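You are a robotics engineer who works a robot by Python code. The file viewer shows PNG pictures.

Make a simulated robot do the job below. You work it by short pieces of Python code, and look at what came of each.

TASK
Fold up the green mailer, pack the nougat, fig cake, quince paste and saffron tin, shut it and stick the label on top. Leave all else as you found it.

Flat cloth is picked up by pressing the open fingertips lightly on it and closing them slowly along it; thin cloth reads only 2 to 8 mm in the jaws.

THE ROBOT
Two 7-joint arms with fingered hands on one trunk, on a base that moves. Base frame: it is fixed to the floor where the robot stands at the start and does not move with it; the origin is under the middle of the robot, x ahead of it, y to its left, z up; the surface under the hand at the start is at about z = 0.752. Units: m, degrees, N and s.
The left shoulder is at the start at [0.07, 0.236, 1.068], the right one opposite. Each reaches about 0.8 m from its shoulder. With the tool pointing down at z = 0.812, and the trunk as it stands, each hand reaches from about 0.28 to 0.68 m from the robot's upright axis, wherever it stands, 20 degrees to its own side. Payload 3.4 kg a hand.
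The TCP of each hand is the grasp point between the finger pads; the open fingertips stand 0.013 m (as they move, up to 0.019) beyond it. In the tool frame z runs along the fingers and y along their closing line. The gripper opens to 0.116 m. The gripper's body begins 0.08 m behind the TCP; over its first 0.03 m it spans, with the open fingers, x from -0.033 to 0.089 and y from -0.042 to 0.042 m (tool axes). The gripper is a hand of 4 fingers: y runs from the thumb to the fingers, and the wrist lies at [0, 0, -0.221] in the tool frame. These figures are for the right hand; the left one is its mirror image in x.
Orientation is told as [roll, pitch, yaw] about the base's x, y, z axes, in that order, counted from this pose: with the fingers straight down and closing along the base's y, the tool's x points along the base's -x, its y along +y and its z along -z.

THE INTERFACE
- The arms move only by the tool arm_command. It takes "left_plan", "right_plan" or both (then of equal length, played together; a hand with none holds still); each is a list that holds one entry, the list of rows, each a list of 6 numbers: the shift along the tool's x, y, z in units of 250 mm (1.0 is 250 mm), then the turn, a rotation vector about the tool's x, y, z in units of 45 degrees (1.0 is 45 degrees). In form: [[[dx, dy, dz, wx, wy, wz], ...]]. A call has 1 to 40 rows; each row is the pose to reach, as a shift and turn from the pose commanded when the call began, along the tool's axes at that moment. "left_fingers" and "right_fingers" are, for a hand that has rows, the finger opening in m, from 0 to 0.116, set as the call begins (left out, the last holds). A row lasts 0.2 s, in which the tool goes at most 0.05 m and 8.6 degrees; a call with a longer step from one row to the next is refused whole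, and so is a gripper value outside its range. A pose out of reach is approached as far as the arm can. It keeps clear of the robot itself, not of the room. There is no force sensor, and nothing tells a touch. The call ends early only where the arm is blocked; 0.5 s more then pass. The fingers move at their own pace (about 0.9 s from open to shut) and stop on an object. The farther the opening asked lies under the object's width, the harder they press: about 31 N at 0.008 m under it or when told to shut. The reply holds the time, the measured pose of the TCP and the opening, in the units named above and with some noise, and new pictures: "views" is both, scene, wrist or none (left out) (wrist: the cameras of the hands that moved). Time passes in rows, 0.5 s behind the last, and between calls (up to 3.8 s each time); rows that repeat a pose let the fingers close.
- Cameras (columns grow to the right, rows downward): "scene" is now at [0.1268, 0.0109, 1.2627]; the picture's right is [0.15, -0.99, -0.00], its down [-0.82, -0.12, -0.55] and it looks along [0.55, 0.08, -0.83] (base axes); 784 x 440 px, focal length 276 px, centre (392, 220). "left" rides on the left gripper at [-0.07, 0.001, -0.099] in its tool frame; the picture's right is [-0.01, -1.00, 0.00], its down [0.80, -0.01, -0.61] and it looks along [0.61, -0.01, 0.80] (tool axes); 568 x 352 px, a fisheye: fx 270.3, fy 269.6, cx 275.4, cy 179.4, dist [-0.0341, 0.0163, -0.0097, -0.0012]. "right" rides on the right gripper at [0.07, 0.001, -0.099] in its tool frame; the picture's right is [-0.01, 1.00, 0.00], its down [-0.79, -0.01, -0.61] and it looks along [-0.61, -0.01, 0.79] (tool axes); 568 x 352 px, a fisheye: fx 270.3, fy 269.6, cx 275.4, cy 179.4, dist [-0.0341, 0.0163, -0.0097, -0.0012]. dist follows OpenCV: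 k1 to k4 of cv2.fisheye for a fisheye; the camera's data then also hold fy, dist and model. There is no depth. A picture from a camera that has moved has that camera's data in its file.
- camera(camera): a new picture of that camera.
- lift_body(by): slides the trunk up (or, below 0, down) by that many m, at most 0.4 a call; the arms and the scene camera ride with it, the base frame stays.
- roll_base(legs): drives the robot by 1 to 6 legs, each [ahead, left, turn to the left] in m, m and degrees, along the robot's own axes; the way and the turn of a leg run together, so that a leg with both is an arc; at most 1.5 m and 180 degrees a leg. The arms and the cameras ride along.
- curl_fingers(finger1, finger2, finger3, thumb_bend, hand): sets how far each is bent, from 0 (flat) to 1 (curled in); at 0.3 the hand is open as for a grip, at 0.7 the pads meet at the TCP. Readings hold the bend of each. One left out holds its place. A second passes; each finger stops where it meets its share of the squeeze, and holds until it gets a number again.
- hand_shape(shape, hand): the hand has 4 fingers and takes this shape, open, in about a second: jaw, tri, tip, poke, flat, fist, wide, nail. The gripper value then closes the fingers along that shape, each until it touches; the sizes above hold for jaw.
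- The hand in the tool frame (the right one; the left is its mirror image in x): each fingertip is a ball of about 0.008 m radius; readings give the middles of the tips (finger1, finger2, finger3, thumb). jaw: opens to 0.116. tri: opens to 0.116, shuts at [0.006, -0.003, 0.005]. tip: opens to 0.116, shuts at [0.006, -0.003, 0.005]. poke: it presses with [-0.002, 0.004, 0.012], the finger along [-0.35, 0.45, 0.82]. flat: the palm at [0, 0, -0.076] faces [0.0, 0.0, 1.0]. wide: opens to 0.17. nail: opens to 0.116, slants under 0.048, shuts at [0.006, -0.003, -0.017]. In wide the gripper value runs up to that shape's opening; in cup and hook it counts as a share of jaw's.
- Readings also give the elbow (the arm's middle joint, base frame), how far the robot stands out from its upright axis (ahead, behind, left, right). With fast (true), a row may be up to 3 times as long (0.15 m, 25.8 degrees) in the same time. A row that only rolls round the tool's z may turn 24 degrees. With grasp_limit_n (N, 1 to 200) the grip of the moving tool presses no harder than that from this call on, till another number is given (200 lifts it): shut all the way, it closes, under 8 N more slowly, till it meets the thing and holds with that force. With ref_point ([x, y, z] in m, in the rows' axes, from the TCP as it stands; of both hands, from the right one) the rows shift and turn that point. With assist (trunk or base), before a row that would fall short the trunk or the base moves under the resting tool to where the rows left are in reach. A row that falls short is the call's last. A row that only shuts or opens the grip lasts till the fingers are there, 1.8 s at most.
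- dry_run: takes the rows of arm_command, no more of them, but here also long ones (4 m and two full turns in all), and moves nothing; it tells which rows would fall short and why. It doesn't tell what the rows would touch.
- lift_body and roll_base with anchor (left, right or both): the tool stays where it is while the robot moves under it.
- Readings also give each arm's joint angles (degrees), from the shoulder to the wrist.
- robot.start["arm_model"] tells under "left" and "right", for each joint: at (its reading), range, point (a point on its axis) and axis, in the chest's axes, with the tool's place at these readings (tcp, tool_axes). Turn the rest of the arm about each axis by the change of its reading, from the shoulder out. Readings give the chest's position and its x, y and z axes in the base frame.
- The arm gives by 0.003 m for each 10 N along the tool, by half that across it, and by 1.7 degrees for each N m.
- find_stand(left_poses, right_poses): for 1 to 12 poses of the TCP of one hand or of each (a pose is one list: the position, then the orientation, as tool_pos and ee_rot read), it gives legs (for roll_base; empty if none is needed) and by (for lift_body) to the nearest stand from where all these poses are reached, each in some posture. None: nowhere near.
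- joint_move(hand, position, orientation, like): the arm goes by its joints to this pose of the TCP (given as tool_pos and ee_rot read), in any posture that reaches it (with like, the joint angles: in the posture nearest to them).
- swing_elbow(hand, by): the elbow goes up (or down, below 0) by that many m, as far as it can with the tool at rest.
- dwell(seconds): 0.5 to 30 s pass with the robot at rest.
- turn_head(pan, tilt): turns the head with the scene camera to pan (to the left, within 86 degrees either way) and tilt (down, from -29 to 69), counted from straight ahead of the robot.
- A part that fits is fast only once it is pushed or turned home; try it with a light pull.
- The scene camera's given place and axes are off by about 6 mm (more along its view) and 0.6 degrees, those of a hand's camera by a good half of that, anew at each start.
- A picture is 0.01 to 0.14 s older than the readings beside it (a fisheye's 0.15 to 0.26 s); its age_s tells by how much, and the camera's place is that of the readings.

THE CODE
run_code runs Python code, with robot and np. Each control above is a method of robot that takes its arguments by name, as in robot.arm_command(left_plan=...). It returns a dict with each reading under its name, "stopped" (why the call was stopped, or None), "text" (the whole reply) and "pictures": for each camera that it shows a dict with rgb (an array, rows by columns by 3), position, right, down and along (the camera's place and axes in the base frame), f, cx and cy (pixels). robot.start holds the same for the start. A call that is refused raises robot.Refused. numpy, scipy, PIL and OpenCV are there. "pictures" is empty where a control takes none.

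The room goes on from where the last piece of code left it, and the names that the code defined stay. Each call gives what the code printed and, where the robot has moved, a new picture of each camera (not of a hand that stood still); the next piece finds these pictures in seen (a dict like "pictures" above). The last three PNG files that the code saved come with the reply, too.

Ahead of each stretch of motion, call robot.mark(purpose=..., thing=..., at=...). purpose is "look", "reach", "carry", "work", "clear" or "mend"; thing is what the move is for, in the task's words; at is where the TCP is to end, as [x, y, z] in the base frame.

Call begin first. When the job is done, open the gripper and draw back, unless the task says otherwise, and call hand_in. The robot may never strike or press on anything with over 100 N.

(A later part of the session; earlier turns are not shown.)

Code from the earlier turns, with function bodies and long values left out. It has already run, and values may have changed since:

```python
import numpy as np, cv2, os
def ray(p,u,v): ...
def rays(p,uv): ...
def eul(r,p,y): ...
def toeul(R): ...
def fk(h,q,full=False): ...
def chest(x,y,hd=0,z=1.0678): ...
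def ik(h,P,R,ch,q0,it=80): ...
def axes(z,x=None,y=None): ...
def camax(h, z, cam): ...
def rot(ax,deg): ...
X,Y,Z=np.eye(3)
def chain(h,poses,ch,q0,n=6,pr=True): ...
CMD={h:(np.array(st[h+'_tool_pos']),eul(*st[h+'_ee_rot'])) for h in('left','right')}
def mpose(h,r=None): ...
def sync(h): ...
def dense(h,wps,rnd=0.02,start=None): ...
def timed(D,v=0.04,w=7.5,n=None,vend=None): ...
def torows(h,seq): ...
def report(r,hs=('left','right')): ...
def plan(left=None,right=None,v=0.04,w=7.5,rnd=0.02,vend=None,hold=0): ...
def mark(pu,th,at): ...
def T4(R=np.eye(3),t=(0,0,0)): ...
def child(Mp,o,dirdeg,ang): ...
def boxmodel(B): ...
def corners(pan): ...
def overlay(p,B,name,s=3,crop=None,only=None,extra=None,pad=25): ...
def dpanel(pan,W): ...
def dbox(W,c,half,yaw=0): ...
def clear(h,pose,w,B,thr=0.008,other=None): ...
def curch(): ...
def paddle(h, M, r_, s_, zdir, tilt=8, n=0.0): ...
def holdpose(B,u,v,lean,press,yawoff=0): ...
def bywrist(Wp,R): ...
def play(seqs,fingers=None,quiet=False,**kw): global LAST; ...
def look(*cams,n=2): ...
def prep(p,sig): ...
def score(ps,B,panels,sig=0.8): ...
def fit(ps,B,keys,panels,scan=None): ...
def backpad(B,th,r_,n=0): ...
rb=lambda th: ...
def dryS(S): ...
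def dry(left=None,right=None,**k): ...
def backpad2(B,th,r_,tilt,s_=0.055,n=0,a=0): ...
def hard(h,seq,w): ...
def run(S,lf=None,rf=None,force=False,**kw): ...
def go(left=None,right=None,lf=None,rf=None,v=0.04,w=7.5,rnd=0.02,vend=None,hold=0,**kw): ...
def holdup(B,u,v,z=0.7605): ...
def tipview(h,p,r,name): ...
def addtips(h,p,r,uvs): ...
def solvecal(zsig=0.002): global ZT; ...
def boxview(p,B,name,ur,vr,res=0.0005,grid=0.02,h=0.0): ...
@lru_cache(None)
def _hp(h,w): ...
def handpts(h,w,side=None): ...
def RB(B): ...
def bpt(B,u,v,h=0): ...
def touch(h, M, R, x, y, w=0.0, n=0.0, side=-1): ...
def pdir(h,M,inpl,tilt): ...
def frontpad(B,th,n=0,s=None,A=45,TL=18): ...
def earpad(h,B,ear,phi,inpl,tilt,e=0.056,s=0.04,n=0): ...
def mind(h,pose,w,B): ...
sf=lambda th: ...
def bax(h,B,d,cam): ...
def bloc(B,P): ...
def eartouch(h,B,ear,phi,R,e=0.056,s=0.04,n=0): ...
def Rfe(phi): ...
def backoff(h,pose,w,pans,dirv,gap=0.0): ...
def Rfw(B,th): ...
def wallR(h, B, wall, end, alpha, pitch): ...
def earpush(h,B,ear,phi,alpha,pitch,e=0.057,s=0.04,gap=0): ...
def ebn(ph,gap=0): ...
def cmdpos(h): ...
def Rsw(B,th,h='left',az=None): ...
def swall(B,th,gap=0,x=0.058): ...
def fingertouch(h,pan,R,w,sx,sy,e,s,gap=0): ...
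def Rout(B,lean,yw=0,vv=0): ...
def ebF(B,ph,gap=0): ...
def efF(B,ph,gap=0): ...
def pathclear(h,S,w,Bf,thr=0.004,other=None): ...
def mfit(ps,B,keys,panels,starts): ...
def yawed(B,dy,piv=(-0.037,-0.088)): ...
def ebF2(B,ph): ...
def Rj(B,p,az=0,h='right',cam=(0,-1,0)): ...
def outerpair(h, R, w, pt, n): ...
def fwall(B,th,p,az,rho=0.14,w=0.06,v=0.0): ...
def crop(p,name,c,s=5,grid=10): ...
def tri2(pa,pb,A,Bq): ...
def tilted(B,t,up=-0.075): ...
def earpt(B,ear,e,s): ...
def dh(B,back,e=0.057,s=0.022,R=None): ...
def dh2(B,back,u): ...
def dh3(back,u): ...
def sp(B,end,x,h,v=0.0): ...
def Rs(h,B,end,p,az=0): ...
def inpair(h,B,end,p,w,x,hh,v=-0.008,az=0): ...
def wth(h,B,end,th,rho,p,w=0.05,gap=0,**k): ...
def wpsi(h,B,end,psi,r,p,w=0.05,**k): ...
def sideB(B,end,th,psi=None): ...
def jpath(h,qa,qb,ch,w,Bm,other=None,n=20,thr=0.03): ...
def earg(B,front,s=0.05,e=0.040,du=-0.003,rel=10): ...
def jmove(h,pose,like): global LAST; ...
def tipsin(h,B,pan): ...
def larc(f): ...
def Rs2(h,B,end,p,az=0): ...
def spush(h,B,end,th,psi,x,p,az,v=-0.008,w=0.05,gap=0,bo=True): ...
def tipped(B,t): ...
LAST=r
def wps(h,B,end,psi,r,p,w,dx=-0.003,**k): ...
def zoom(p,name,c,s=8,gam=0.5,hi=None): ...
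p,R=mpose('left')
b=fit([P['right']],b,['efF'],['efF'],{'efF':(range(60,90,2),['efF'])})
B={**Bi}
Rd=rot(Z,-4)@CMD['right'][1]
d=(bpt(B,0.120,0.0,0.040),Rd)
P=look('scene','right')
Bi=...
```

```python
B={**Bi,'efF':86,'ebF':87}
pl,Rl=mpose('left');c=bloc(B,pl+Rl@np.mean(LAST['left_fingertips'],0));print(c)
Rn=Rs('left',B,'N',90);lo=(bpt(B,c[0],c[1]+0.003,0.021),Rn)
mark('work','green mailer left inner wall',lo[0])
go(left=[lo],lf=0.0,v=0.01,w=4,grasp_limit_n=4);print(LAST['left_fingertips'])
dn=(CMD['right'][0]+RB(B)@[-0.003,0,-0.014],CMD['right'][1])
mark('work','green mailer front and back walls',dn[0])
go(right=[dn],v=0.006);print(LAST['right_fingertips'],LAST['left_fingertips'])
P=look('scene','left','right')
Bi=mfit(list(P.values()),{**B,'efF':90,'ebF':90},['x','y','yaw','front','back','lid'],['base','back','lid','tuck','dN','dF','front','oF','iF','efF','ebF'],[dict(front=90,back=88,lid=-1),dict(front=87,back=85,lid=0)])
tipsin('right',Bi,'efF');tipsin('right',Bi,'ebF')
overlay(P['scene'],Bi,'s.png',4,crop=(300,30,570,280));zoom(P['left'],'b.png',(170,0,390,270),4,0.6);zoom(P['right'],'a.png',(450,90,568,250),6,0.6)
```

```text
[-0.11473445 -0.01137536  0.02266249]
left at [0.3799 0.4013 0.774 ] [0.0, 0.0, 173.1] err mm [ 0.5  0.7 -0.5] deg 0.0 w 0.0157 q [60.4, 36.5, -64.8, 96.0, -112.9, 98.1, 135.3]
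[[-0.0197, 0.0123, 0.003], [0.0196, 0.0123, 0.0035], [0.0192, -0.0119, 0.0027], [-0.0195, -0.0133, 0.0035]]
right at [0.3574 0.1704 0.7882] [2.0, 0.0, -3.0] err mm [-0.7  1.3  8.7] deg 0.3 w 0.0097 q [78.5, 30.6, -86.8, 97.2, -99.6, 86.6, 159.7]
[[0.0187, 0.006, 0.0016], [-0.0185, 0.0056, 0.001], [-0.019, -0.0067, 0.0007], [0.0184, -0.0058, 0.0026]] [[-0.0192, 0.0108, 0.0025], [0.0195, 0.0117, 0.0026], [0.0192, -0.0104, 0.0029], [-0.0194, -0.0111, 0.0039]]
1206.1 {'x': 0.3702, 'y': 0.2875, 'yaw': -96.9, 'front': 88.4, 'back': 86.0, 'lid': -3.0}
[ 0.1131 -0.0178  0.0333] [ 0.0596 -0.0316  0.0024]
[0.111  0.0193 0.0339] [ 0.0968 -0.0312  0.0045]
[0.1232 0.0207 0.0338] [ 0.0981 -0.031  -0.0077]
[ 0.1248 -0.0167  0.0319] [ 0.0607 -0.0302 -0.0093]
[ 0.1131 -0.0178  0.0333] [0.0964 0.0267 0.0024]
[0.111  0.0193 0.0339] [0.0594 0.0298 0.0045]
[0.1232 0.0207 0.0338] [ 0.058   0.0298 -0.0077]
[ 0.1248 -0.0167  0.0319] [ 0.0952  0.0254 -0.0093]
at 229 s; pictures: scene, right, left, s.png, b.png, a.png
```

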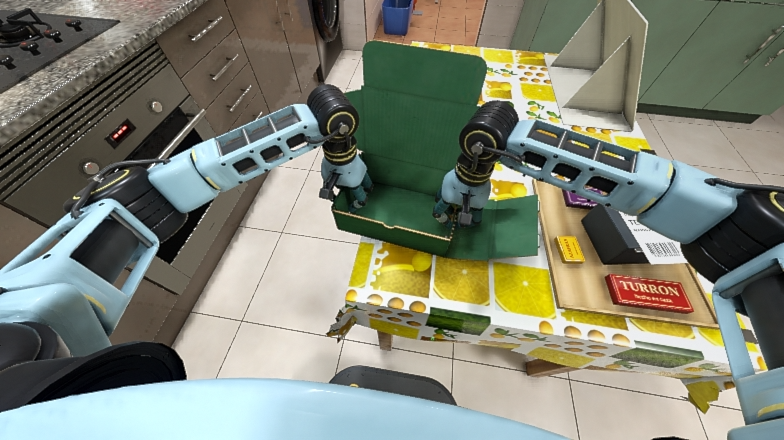

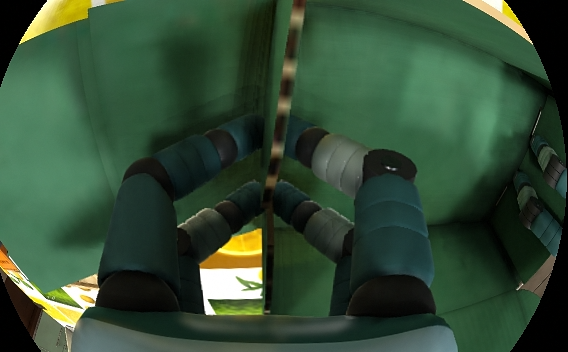

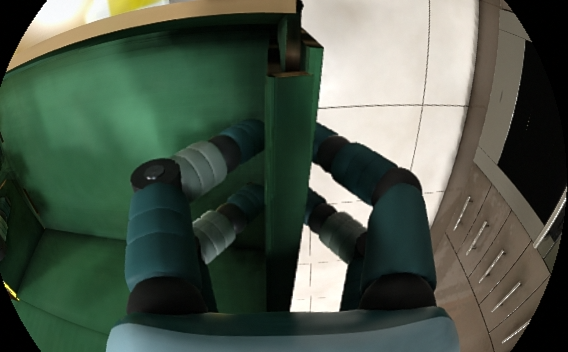

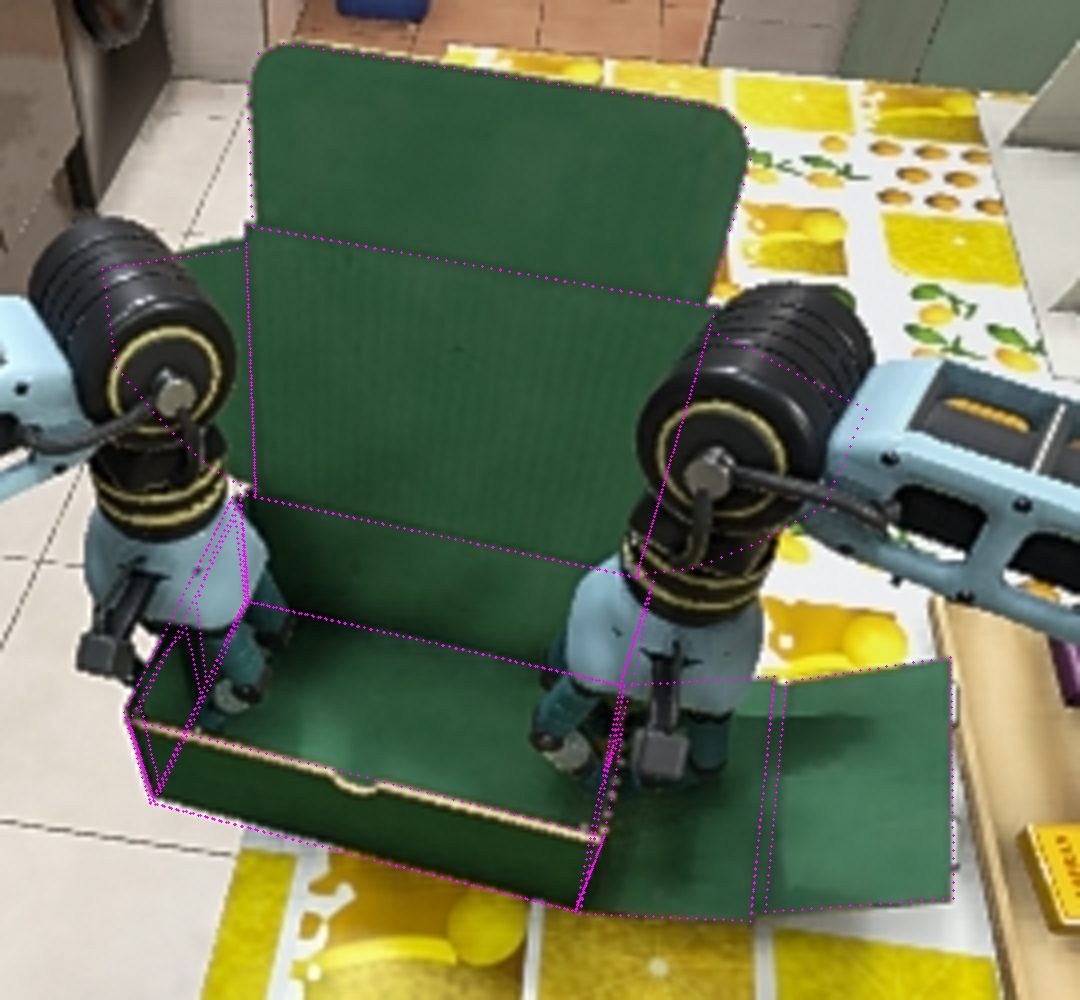

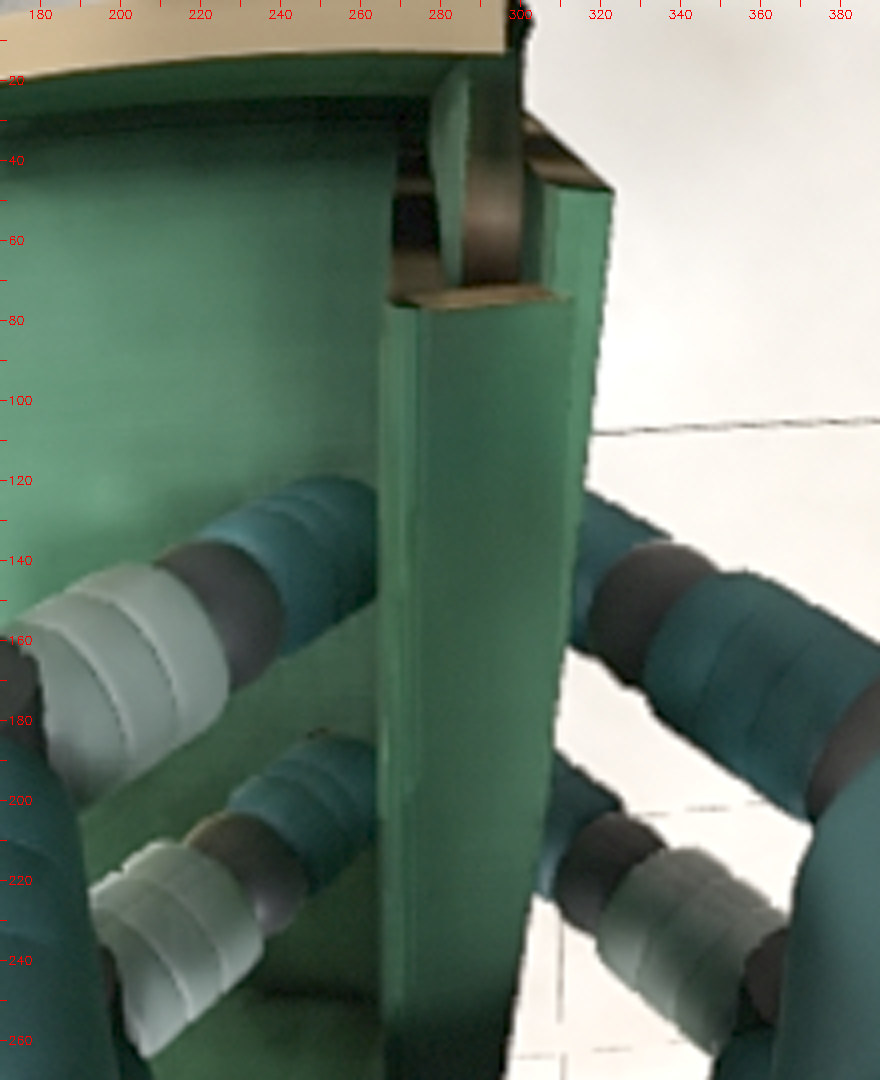

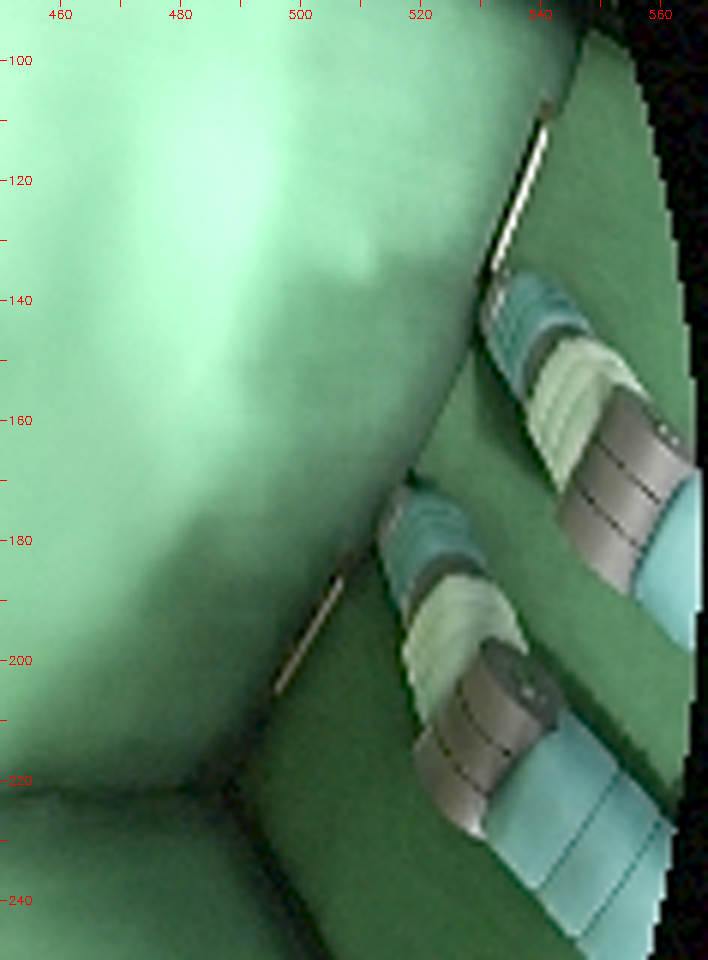

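```python
B={**Bi}
lo=(CMD['left'][0]-[0,0,0.018],CMD['left'][1])
mark('work','green mailer left inner wall',lo[0])
S=plan(left=[lo],v=0.005,hold=1);S['left']=[CMD['left']]+S['left']
run(S,lf=0.0,grasp_limit_n=200);print(LAST['left_fingertips']);report(LAST,['right'])
P=look('scene','left','right',n=4)
zoom(P['left'],'b.png',(170,0,390,270),4,0.6);zoom(P['right'],'a.png',(450,90,568,250),6,0.6)
```

```text
left at [0.3804 0.4002 0.7723] [0.3, 0.7, 173.1] err mm [ 1.  -0.4 15.8] deg 0.8 w 0.015 q [59.9, 36.3, -65.1, 95.2, -113.6, 96.9, 134.7]
Traceback (most recent call last):
  File "code138", line 5, in <module>
    run(S,lf=0.0,grasp_limit_n=200);print(LAST['left_fingertips']);report(LAST,['right'])
    ~~~^^^^^^^^^^^^^^^^^^^^^^^^^^^^
  File "code27", line 23, in run
    return play(S,f,**kw)
  File "code14", line 16, in play
    report(r,list(seqs));raise RuntimeError('move ended short')
                         ^^^^^^^^^^^^^^^^^^^^^^^^^^^^^^^^^^^^^^
RuntimeError: move ended short
at 231 s; pictures: scene
```

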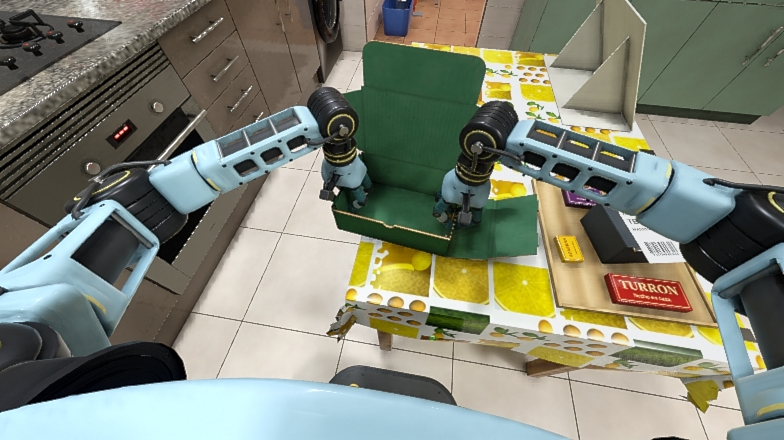

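```python
print(LAST['left_fingertips'],LAST['left_bend']);report(LAST,['right'])
P=look('scene','left','right',n=4)
zoom(P['left'],'b.png',(170,0,390,330),3,0.6);zoom(P['right'],'a.png',(450,90,568,250),6,0.6);zoom(P['scene'],'c.png',(310,140,400,240),9,0.7)
```

```text
[[-0.0188, 0.0093, 0.0023], [0.0184, 0.0092, 0.0022], [0.0196, -0.0089, 0.002], [-0.0189, -0.0095, 0.0007]] [0.7, 0.7, 0.7, 0.66]
right at [0.3575 0.171  0.7893] [2.1, -0.3, -2.9] err mm [-0.6  1.9  9.8] deg 0.4 w 0.0096 q [78.4, 30.5, -86.8, 96.6, -99.7, 86.4, 159.3]
at 231 s; pictures: b.png, a.png, c.png
```

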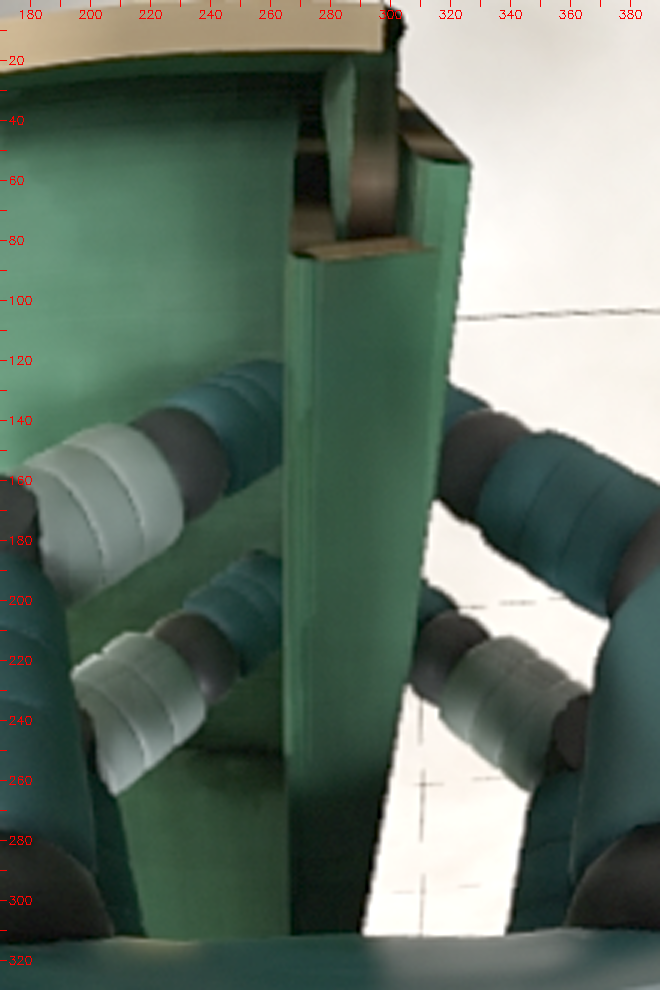

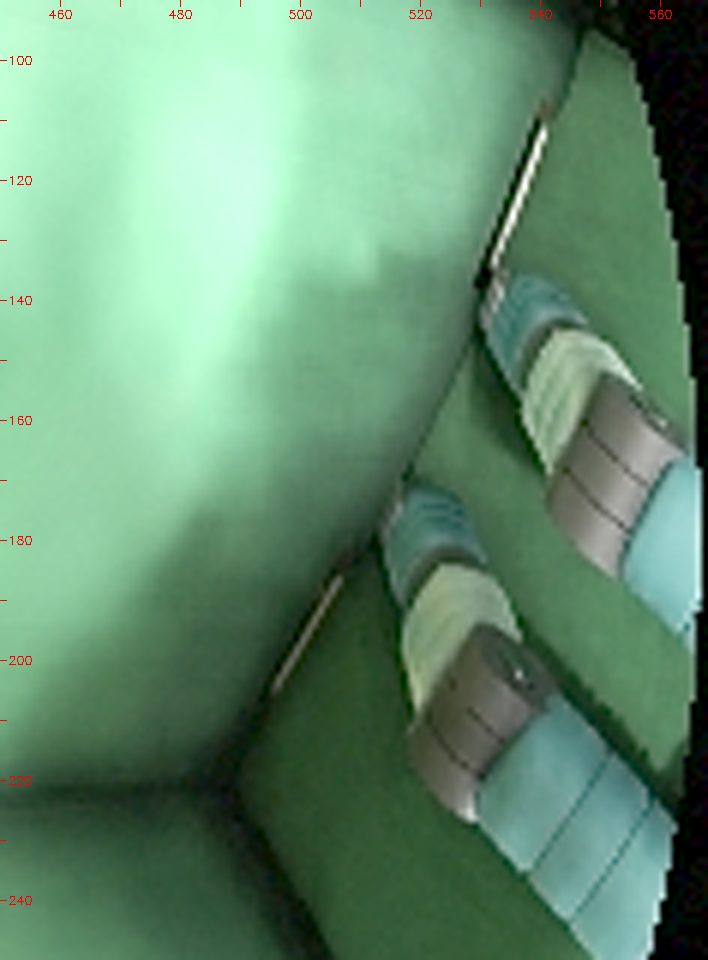

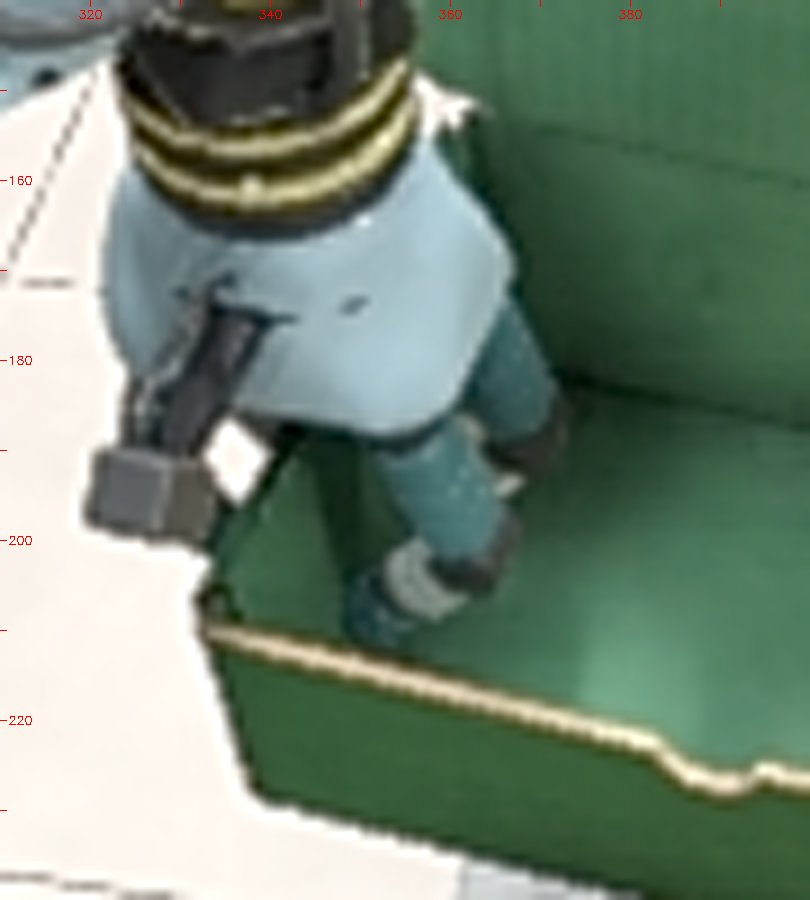

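```python
pl,Rl=mpose('left');c=bloc(B,pl);print(c)
Rn=Rs('left',B,'N',83)
u0=(CMD['left'][0]+[0,0,0.0165],CMD['left'][1])
mark('work','green mailer left inner wall',bpt(B,c[0],c[1],0.008))
go(left=[u0],v=0.01,lf=0.0,grasp_limit_n=4,hold=1);print(LAST['left_fingertips'])
lo=(bpt(B,c[0]+0.0003,c[1],0.004),Rn)
go(left=[(bpt(B,c[0],c[1],0.017),Rn),lo],v=0.005,w=4,rnd=0.002,hold=1);print(LAST['left_fingertips']);report(LAST,['right'])
P=look('scene','left','right',n=4)
zoom(P['left'],'b.png',(170,0,390,330),3,0.6);zoom(P['right'],'a.png',(450,90,568,250),6,0.6)
```

```text
[-0.11307319 -0.00338895  0.0188    ]
left at [0.3786 0.4008 0.7747] [0.0, 0.2, 173.1] err mm [-0.8  0.2  1.7] deg 0.2 w 0.0129 q [60.3, 36.2, -64.9, 95.5, -113.1, 97.9, 135.0]
[[-0.0192, 0.0109, 0.0032], [0.0194, 0.0103, 0.003], [0.019, -0.011, 0.0028], [-0.0189, -0.0121, 0.0028]]
left at [0.3797 0.401  0.7654] [7.1, 0.2, 173.0] err mm [-0.7  1.1  7.9] deg 0.3 w 0.0128 q [57.0, 38.9, -62.0, 94.8, -109.4, 92.5, 131.1]
[[-0.0192, 0.0109, 0.0032], [0.0194, 0.0103, 0.003], [0.019, -0.011, 0.0028], [-0.0192, -0.0121, 0.0037]]
right at [0.3582 0.17   0.7889] [2.1, -0.1, -2.9] err mm [0.1 0.9 9.4] deg 0.2 w 0.0096 q [78.5, 30.5, -86.8, 96.8, -99.6, 86.6, 159.4]
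at 234 s; pictures: scene, left, b.png, a.png
```

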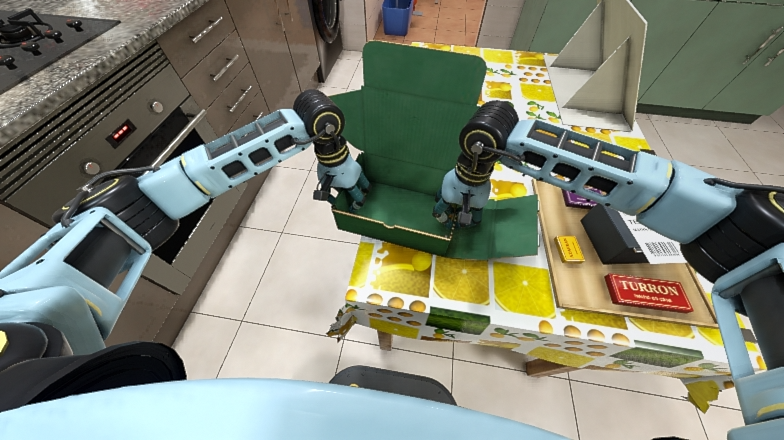

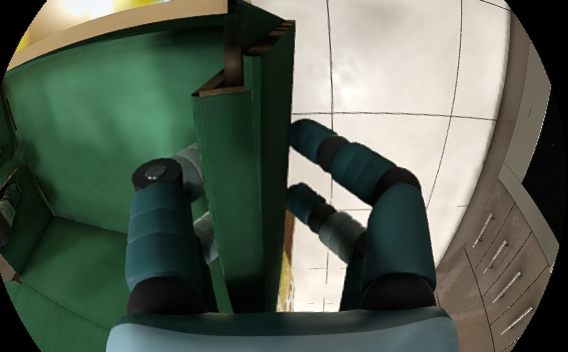

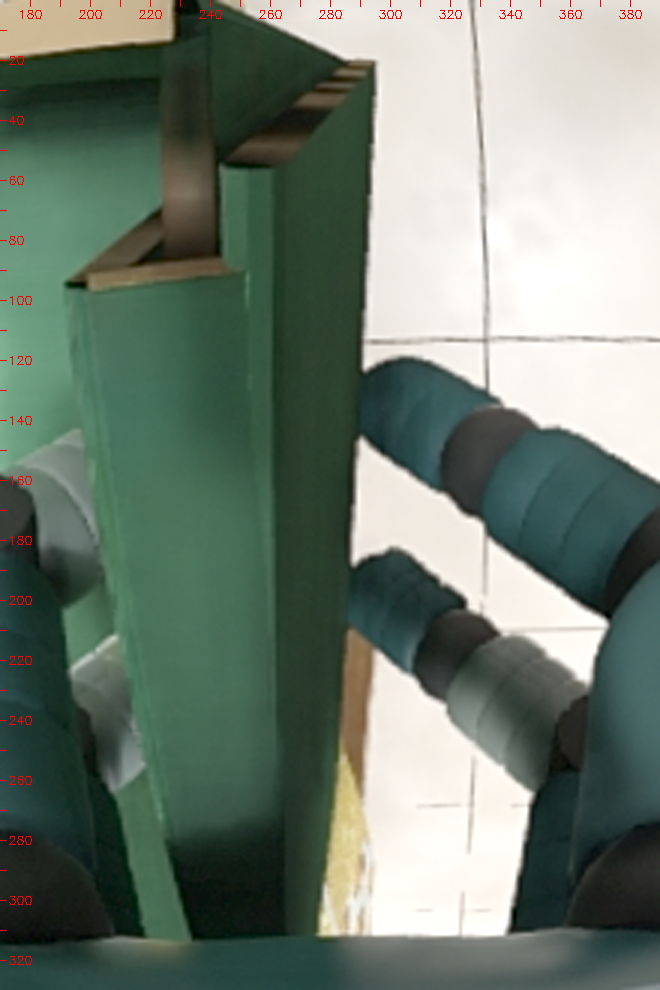

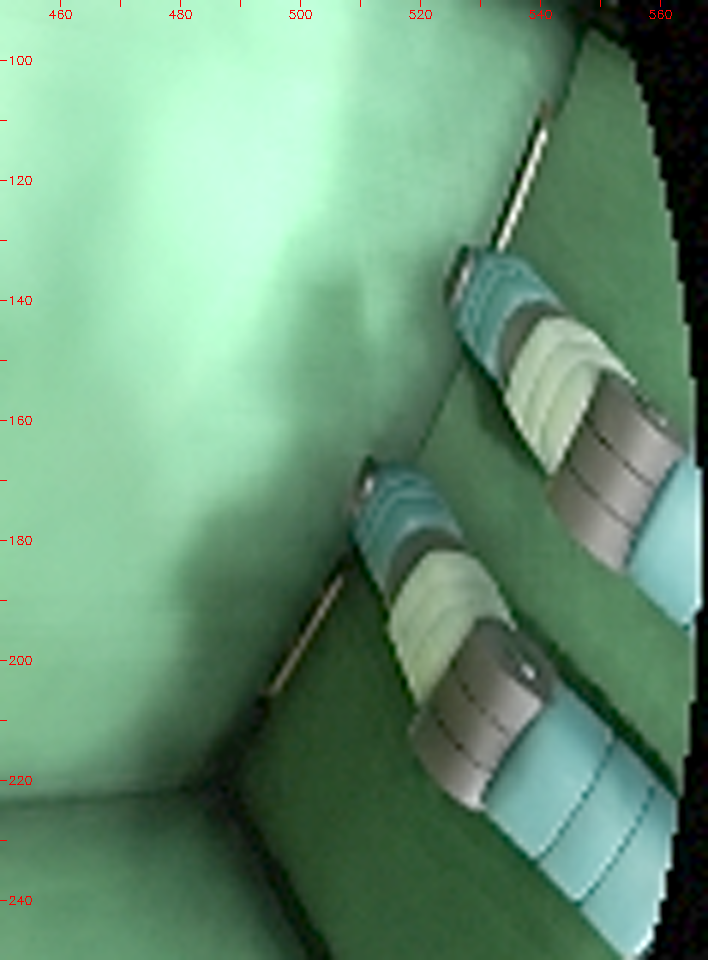

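```python
P=look('scene','left','right',n=8)
Bi=fit(list(P.values()),B,['x','y','yaw','front','back'],['base','back','lid','tuck','dN','dF','front','oF','iF'])
zoom(P['left'],'b.png',(180,10,300,110),9,0.6);zoom(P['right'],'a.png',(522,95,558,145),20,0.8);zoom(P['right'],'c.png',(480,170,520,225),18,0.8)
def rayb(p,u,v,B): return RB(B).T@ray(p,u,v)
cam=bloc(Bi,P['left']['position']);print(cam)
ro=rayb(P['left'],249.5,90.5,Bi);ri=rayb(P['left'],199.5,96,Bi)
for ho in(0.0857,):
    po=cam+ro*(ho-cam[2])/ro[2];pi=cam+ri*(po[1]-cam[1])/ri[1];print(po+[0.118,0,0],pi+[0.118,0,0])
```

```text
{'x': 0.3709, 'y': 0.2873, 'yaw': -96.8, 'front': 87.9, 'back': 86.3}
[-0.12369623 -0.08018305  0.11493315]
[ 0.00071084 -0.07027037  0.0857    ] [ 0.00612176 -0.07027037  0.08769276]
at 234 s; pictures: b.png, a.png, c.png
```

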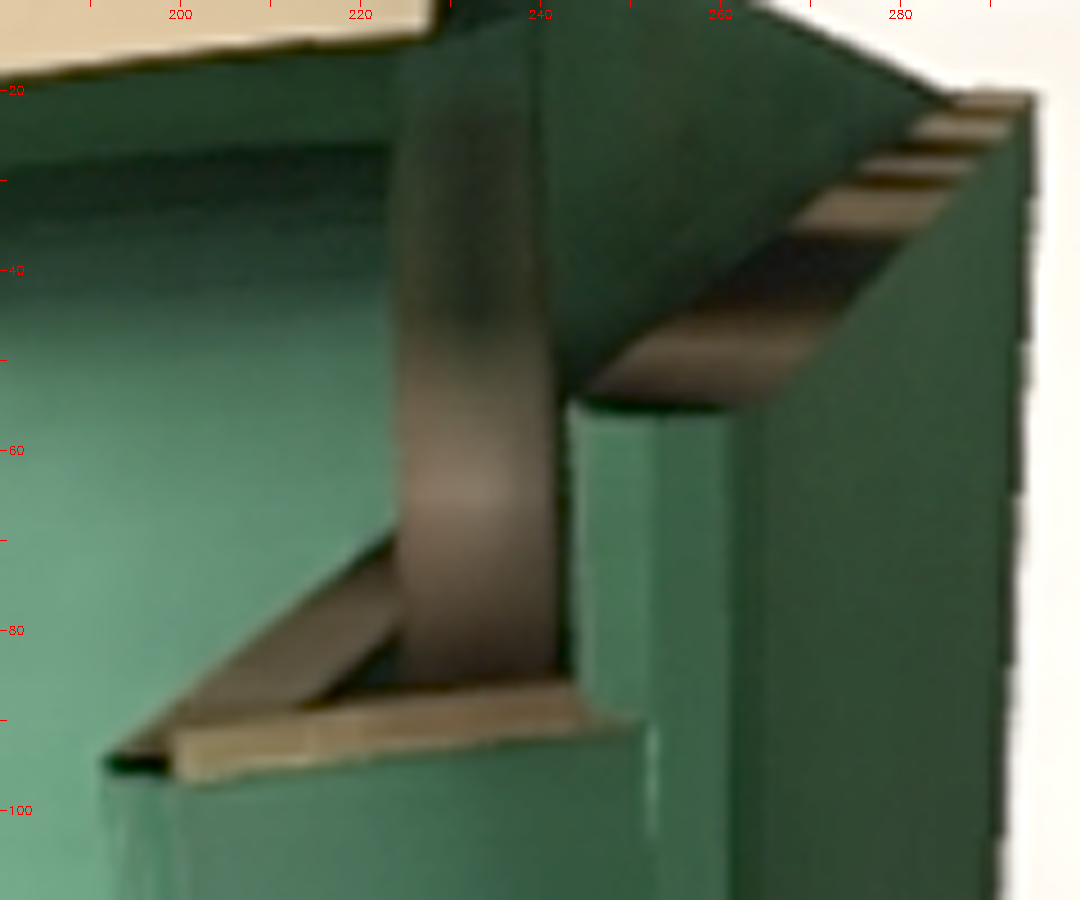

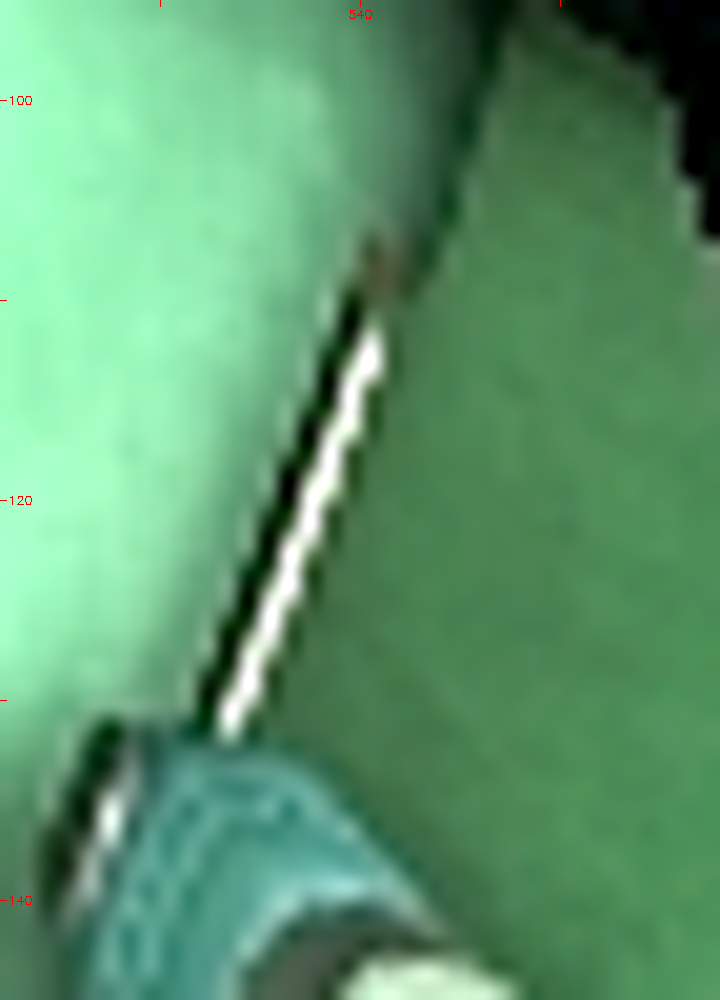

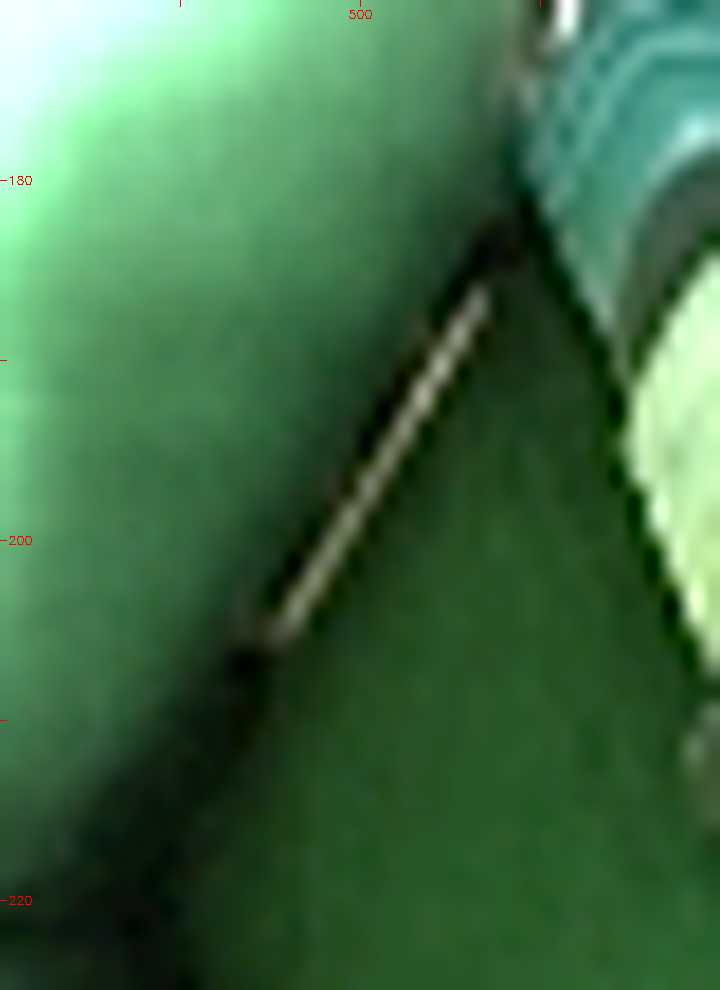

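```python
B={**Bi}
t1=(bpt(B,-0.1125,c[1],0.022),Rs('left',B,'N',92))
mark('work','green mailer left inner wall',t1[0])
go(left=[t1],lf=0.032,v=0.01,w=5,grasp_limit_n=200);print(LAST['left_fingertips'])
P=look('scene','left','right',n=4)
zoom(P['left'],'b.png',(170,0,390,330),3,0.6);zoom(P['right'],'a.png',(450,90,568,250),6,0.6)
```

```text
left at [0.3805 0.4008 0.7761] [-2.0, -0.3, 173.1] err mm [-0.4  1.4  0.6] deg 0.3 w 0.0313 q [61.4, 35.0, -65.8, 94.6, -113.9, 99.7, 135.4]
[[-0.0186, 0.0248, 0.0043], [0.019, 0.0251, 0.0045], [0.0189, -0.0234, 0.0036], [-0.0184, -0.0237, 0.0044]]
at 236 s; pictures: scene, left, b.png, a.png
```

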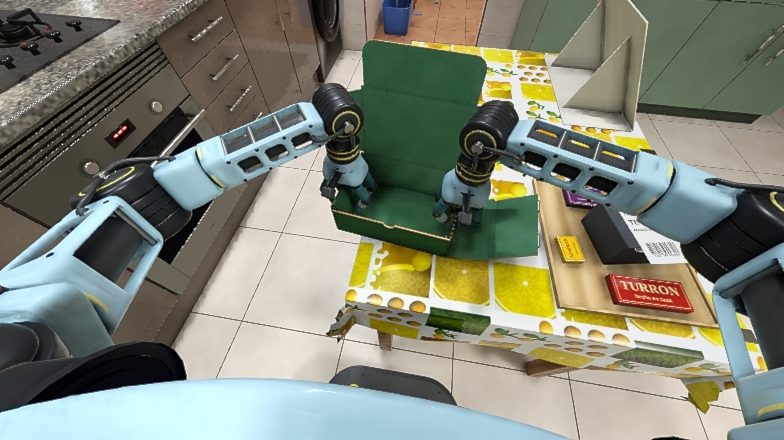

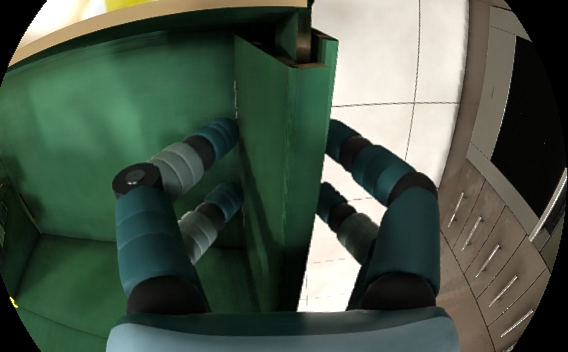

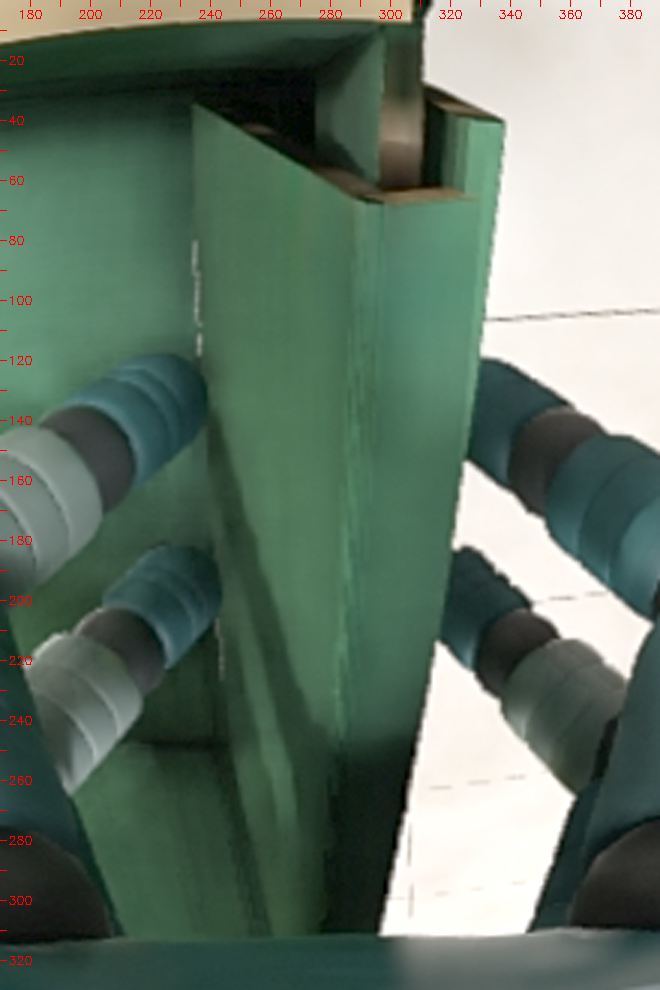

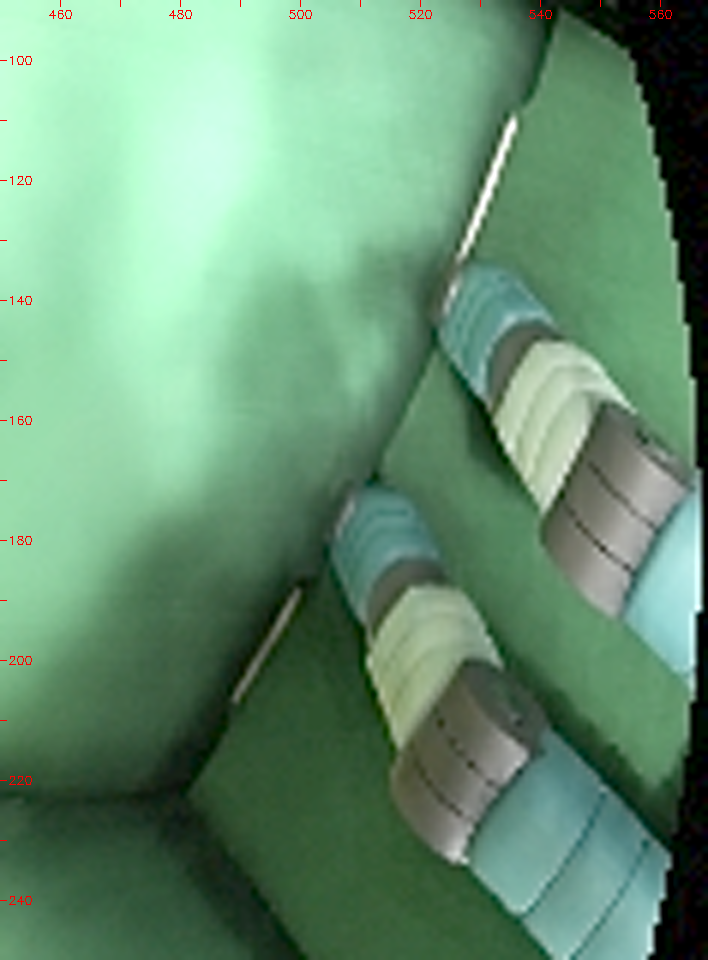

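```python
pl,Rl=mpose('left');pc=P['left']
rel_p=Rl.T@(pc['position']-pl);rel_M=Rl.T@np.stack([pc['right'],pc['down'],pc['along']],1)
def camat(pos,rpy):
    R=eul(*rpy);q=dict(pc);q['position']=np.array(pos)+R@rel_p;q['right'],q['down'],q['along']=(R@rel_M).T;return q
for nm,pos,rpy,yaw,o,i in(('212',[0.376,0.4043,0.7962],[0.1,0.2,174.5],-95.6,(302.5,44.6),(276,44.7)),('216',[0.3752,0.3994,0.7813],[-11.7,-0.1,174.5],-95.3,(358.7,64.2),(334,65.4)),('222',[0.3766,0.4008,0.7772],[-11.9,-0.3,174.6],-97.0,(390.5,85),(371.2,87.5)),('229',[0.3799,0.4013,0.774],[0,0,173.1],-96.9,(312,74.5),(275,77.2)),('234',[0.3797,0.401,0.7654],[7.1,0.2,173.0],-96.8,(249.5,90.5),(200,96.5)),('236',[0.3805,0.4008,0.7761],[-2,-0.3,173.1],-96.8,(327.3,65.7),(298.3,68.3))):
    q=camat(pos,rpy);b={**B,'yaw':yaw};cam=bloc(b,q['position']);ro=rayb(q,*o,b);ri=rayb(q,*i,b)
    po=cam+ro*(0.0857-cam[2])/ro[2];pi=cam+ri*(po[1]-cam[1])/ri[1];print(nm,np.round((pi-po)*1e3,2),round(po[1]-cam[1],4))
# slot and foot in the picture at 216 s and 222 s
for nm,pos,rpy,yaw,pts in(('216',[0.3752,0.3994,0.7813],[-11.7,-0.1,174.5],-95.3,[(253,80,0),(257.3,80,0),(258,40,0.002),(367.5,42,0.085),(358.7,64.2,0.0857)]),('222',[0.3766,0.4008,0.7772],[-11.9,-0.3,174.6],-97.0,[(259.5,80,0),(263.7,80,0),(264.5,38,0.002),(272.5,24,0.004)])):
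    q=camat(pos,rpy);b={**B,'yaw':yaw};cam=bloc(b,q['position'])
    for u,v,h in pts:
        r=rayb(q,u,v,b);print(nm,np.round(cam+r*(h-cam[2])/r[2]+[0.118,0,0],4))
zoom(P['left'],'b.png',(215,20,345,135),8,0.6);zoom(P['right'],'a.png',(0,20,90,260),4,0.8)
```

```text
212 [5.76 0.   1.28] 0.0088
216 [5.64 0.   1.75] 0.0096
222 [5.65 0.   2.43] 0.0111
229 [5.31 0.   2.05] 0.0099
234 [5.21 0.   2.1 ] 0.0097
236 [4.77 0.   2.6 ] 0.0088
216 [ 0.0137 -0.0436  0.    ]
216 [ 0.0116 -0.0434  0.    ]
216 [ 0.0112 -0.0641  0.002 ]
216 [ 0.0037 -0.075   0.085 ]
216 [ 0.0055 -0.0708  0.0857]
222 [ 0.0109 -0.0465  0.    ]
222 [ 0.0088 -0.0464  0.    ]
222 [ 0.0093 -0.0675  0.002 ]
222 [ 0.0063 -0.0743  0.004 ]
at 236 s; pictures: b.png, a.png
```

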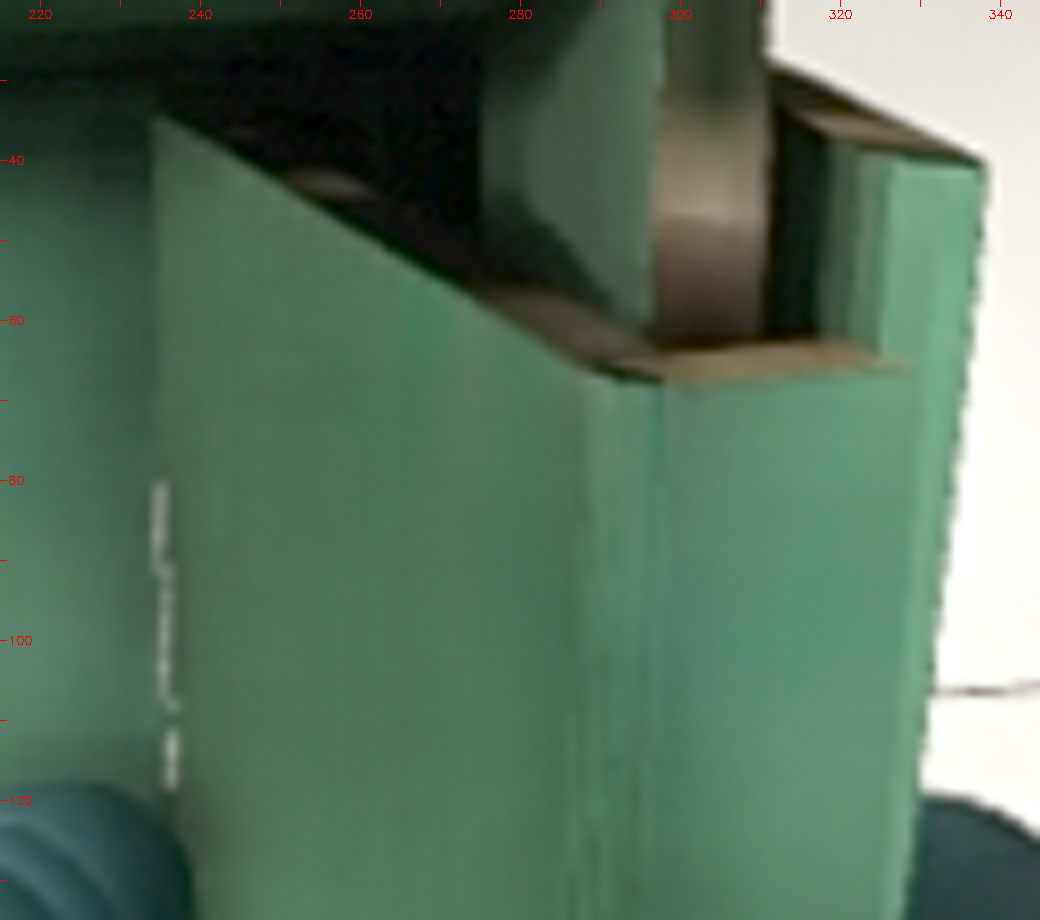

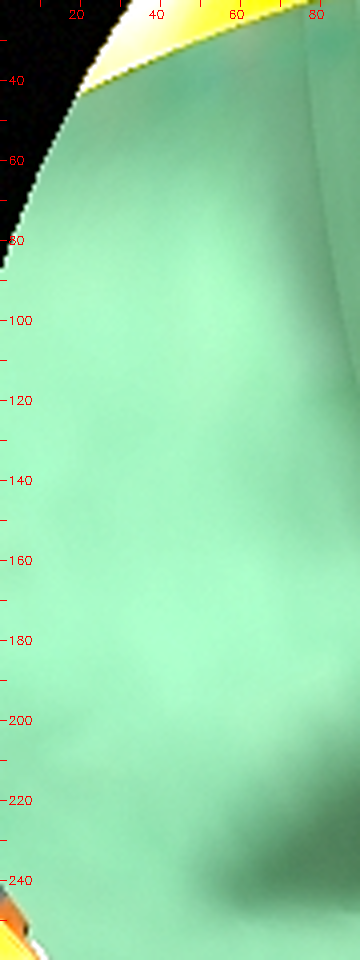

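```python
g=(bpt(B,-0.118+0.0135,c[1],0.024),Rs('left',B,'N',88))
mark('work','green mailer left inner wall',bpt(B,-0.1045,c[1],0.009))
go(left=[g],v=0.01,grasp_limit_n=7)
r=robot.curl_fingers(finger1=0.86,finger2=0.86,finger3=0.62,thumb_bend=0.60,hand='left');LAST=r;print(r['left_fingertips'],r['left_bend']);report(r)
p,R=mpose('left');print([np.round(bloc(B,p+R@np.array(t))+[0.118,0,0],4) for t in LAST['left_fingertips']])
P=look('left','right',n=4)
zoom(P['left'],'b.png',(200,0,420,330),3,0.6);zoom(P['right'],'a.png',(450,90,568,250),6,0.6)
```

```text
left at [0.381  0.3925 0.7776] [2.1, -0.1, 173.3] err mm [1.1 1.  0.1] deg 0.2 w 0.0316 q [60.2, 35.5, -64.0, 94.7, -111.9, 97.5, 135.0]
[[-0.0193, 0.0192, 0.004], [0.0189, 0.0219, 0.0058], [0.0191, -0.0201, 0.0047], [-0.0192, -0.023, 0.0048]] [0.62, 0.6, 0.62, 0.6]
left at [0.381  0.3928 0.7775] [2.0, -0.1, 173.3] err mm [1.1 1.3 0. ] deg 0.2 w 0.0273 q [60.2, 35.6, -64.0, 94.9, -112.0, 97.5, 135.1]
right at [0.3584 0.1703 0.7888] [2.0, -0.1, -2.9] err mm [0.3 1.2 9.3] deg 0.2 w 0.0096 q [78.5, 30.6, -86.7, 97.1, -99.5, 86.7, 159.6]
[array([ 0.0314, -0.0217,  0.0207]), array([0.0341, 0.0165, 0.0189]), array([-0.0079,  0.0166,  0.0186]), array([-0.0107, -0.0217,  0.0184])]
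at 238 s; pictures: scene, left, b.png, a.png
```

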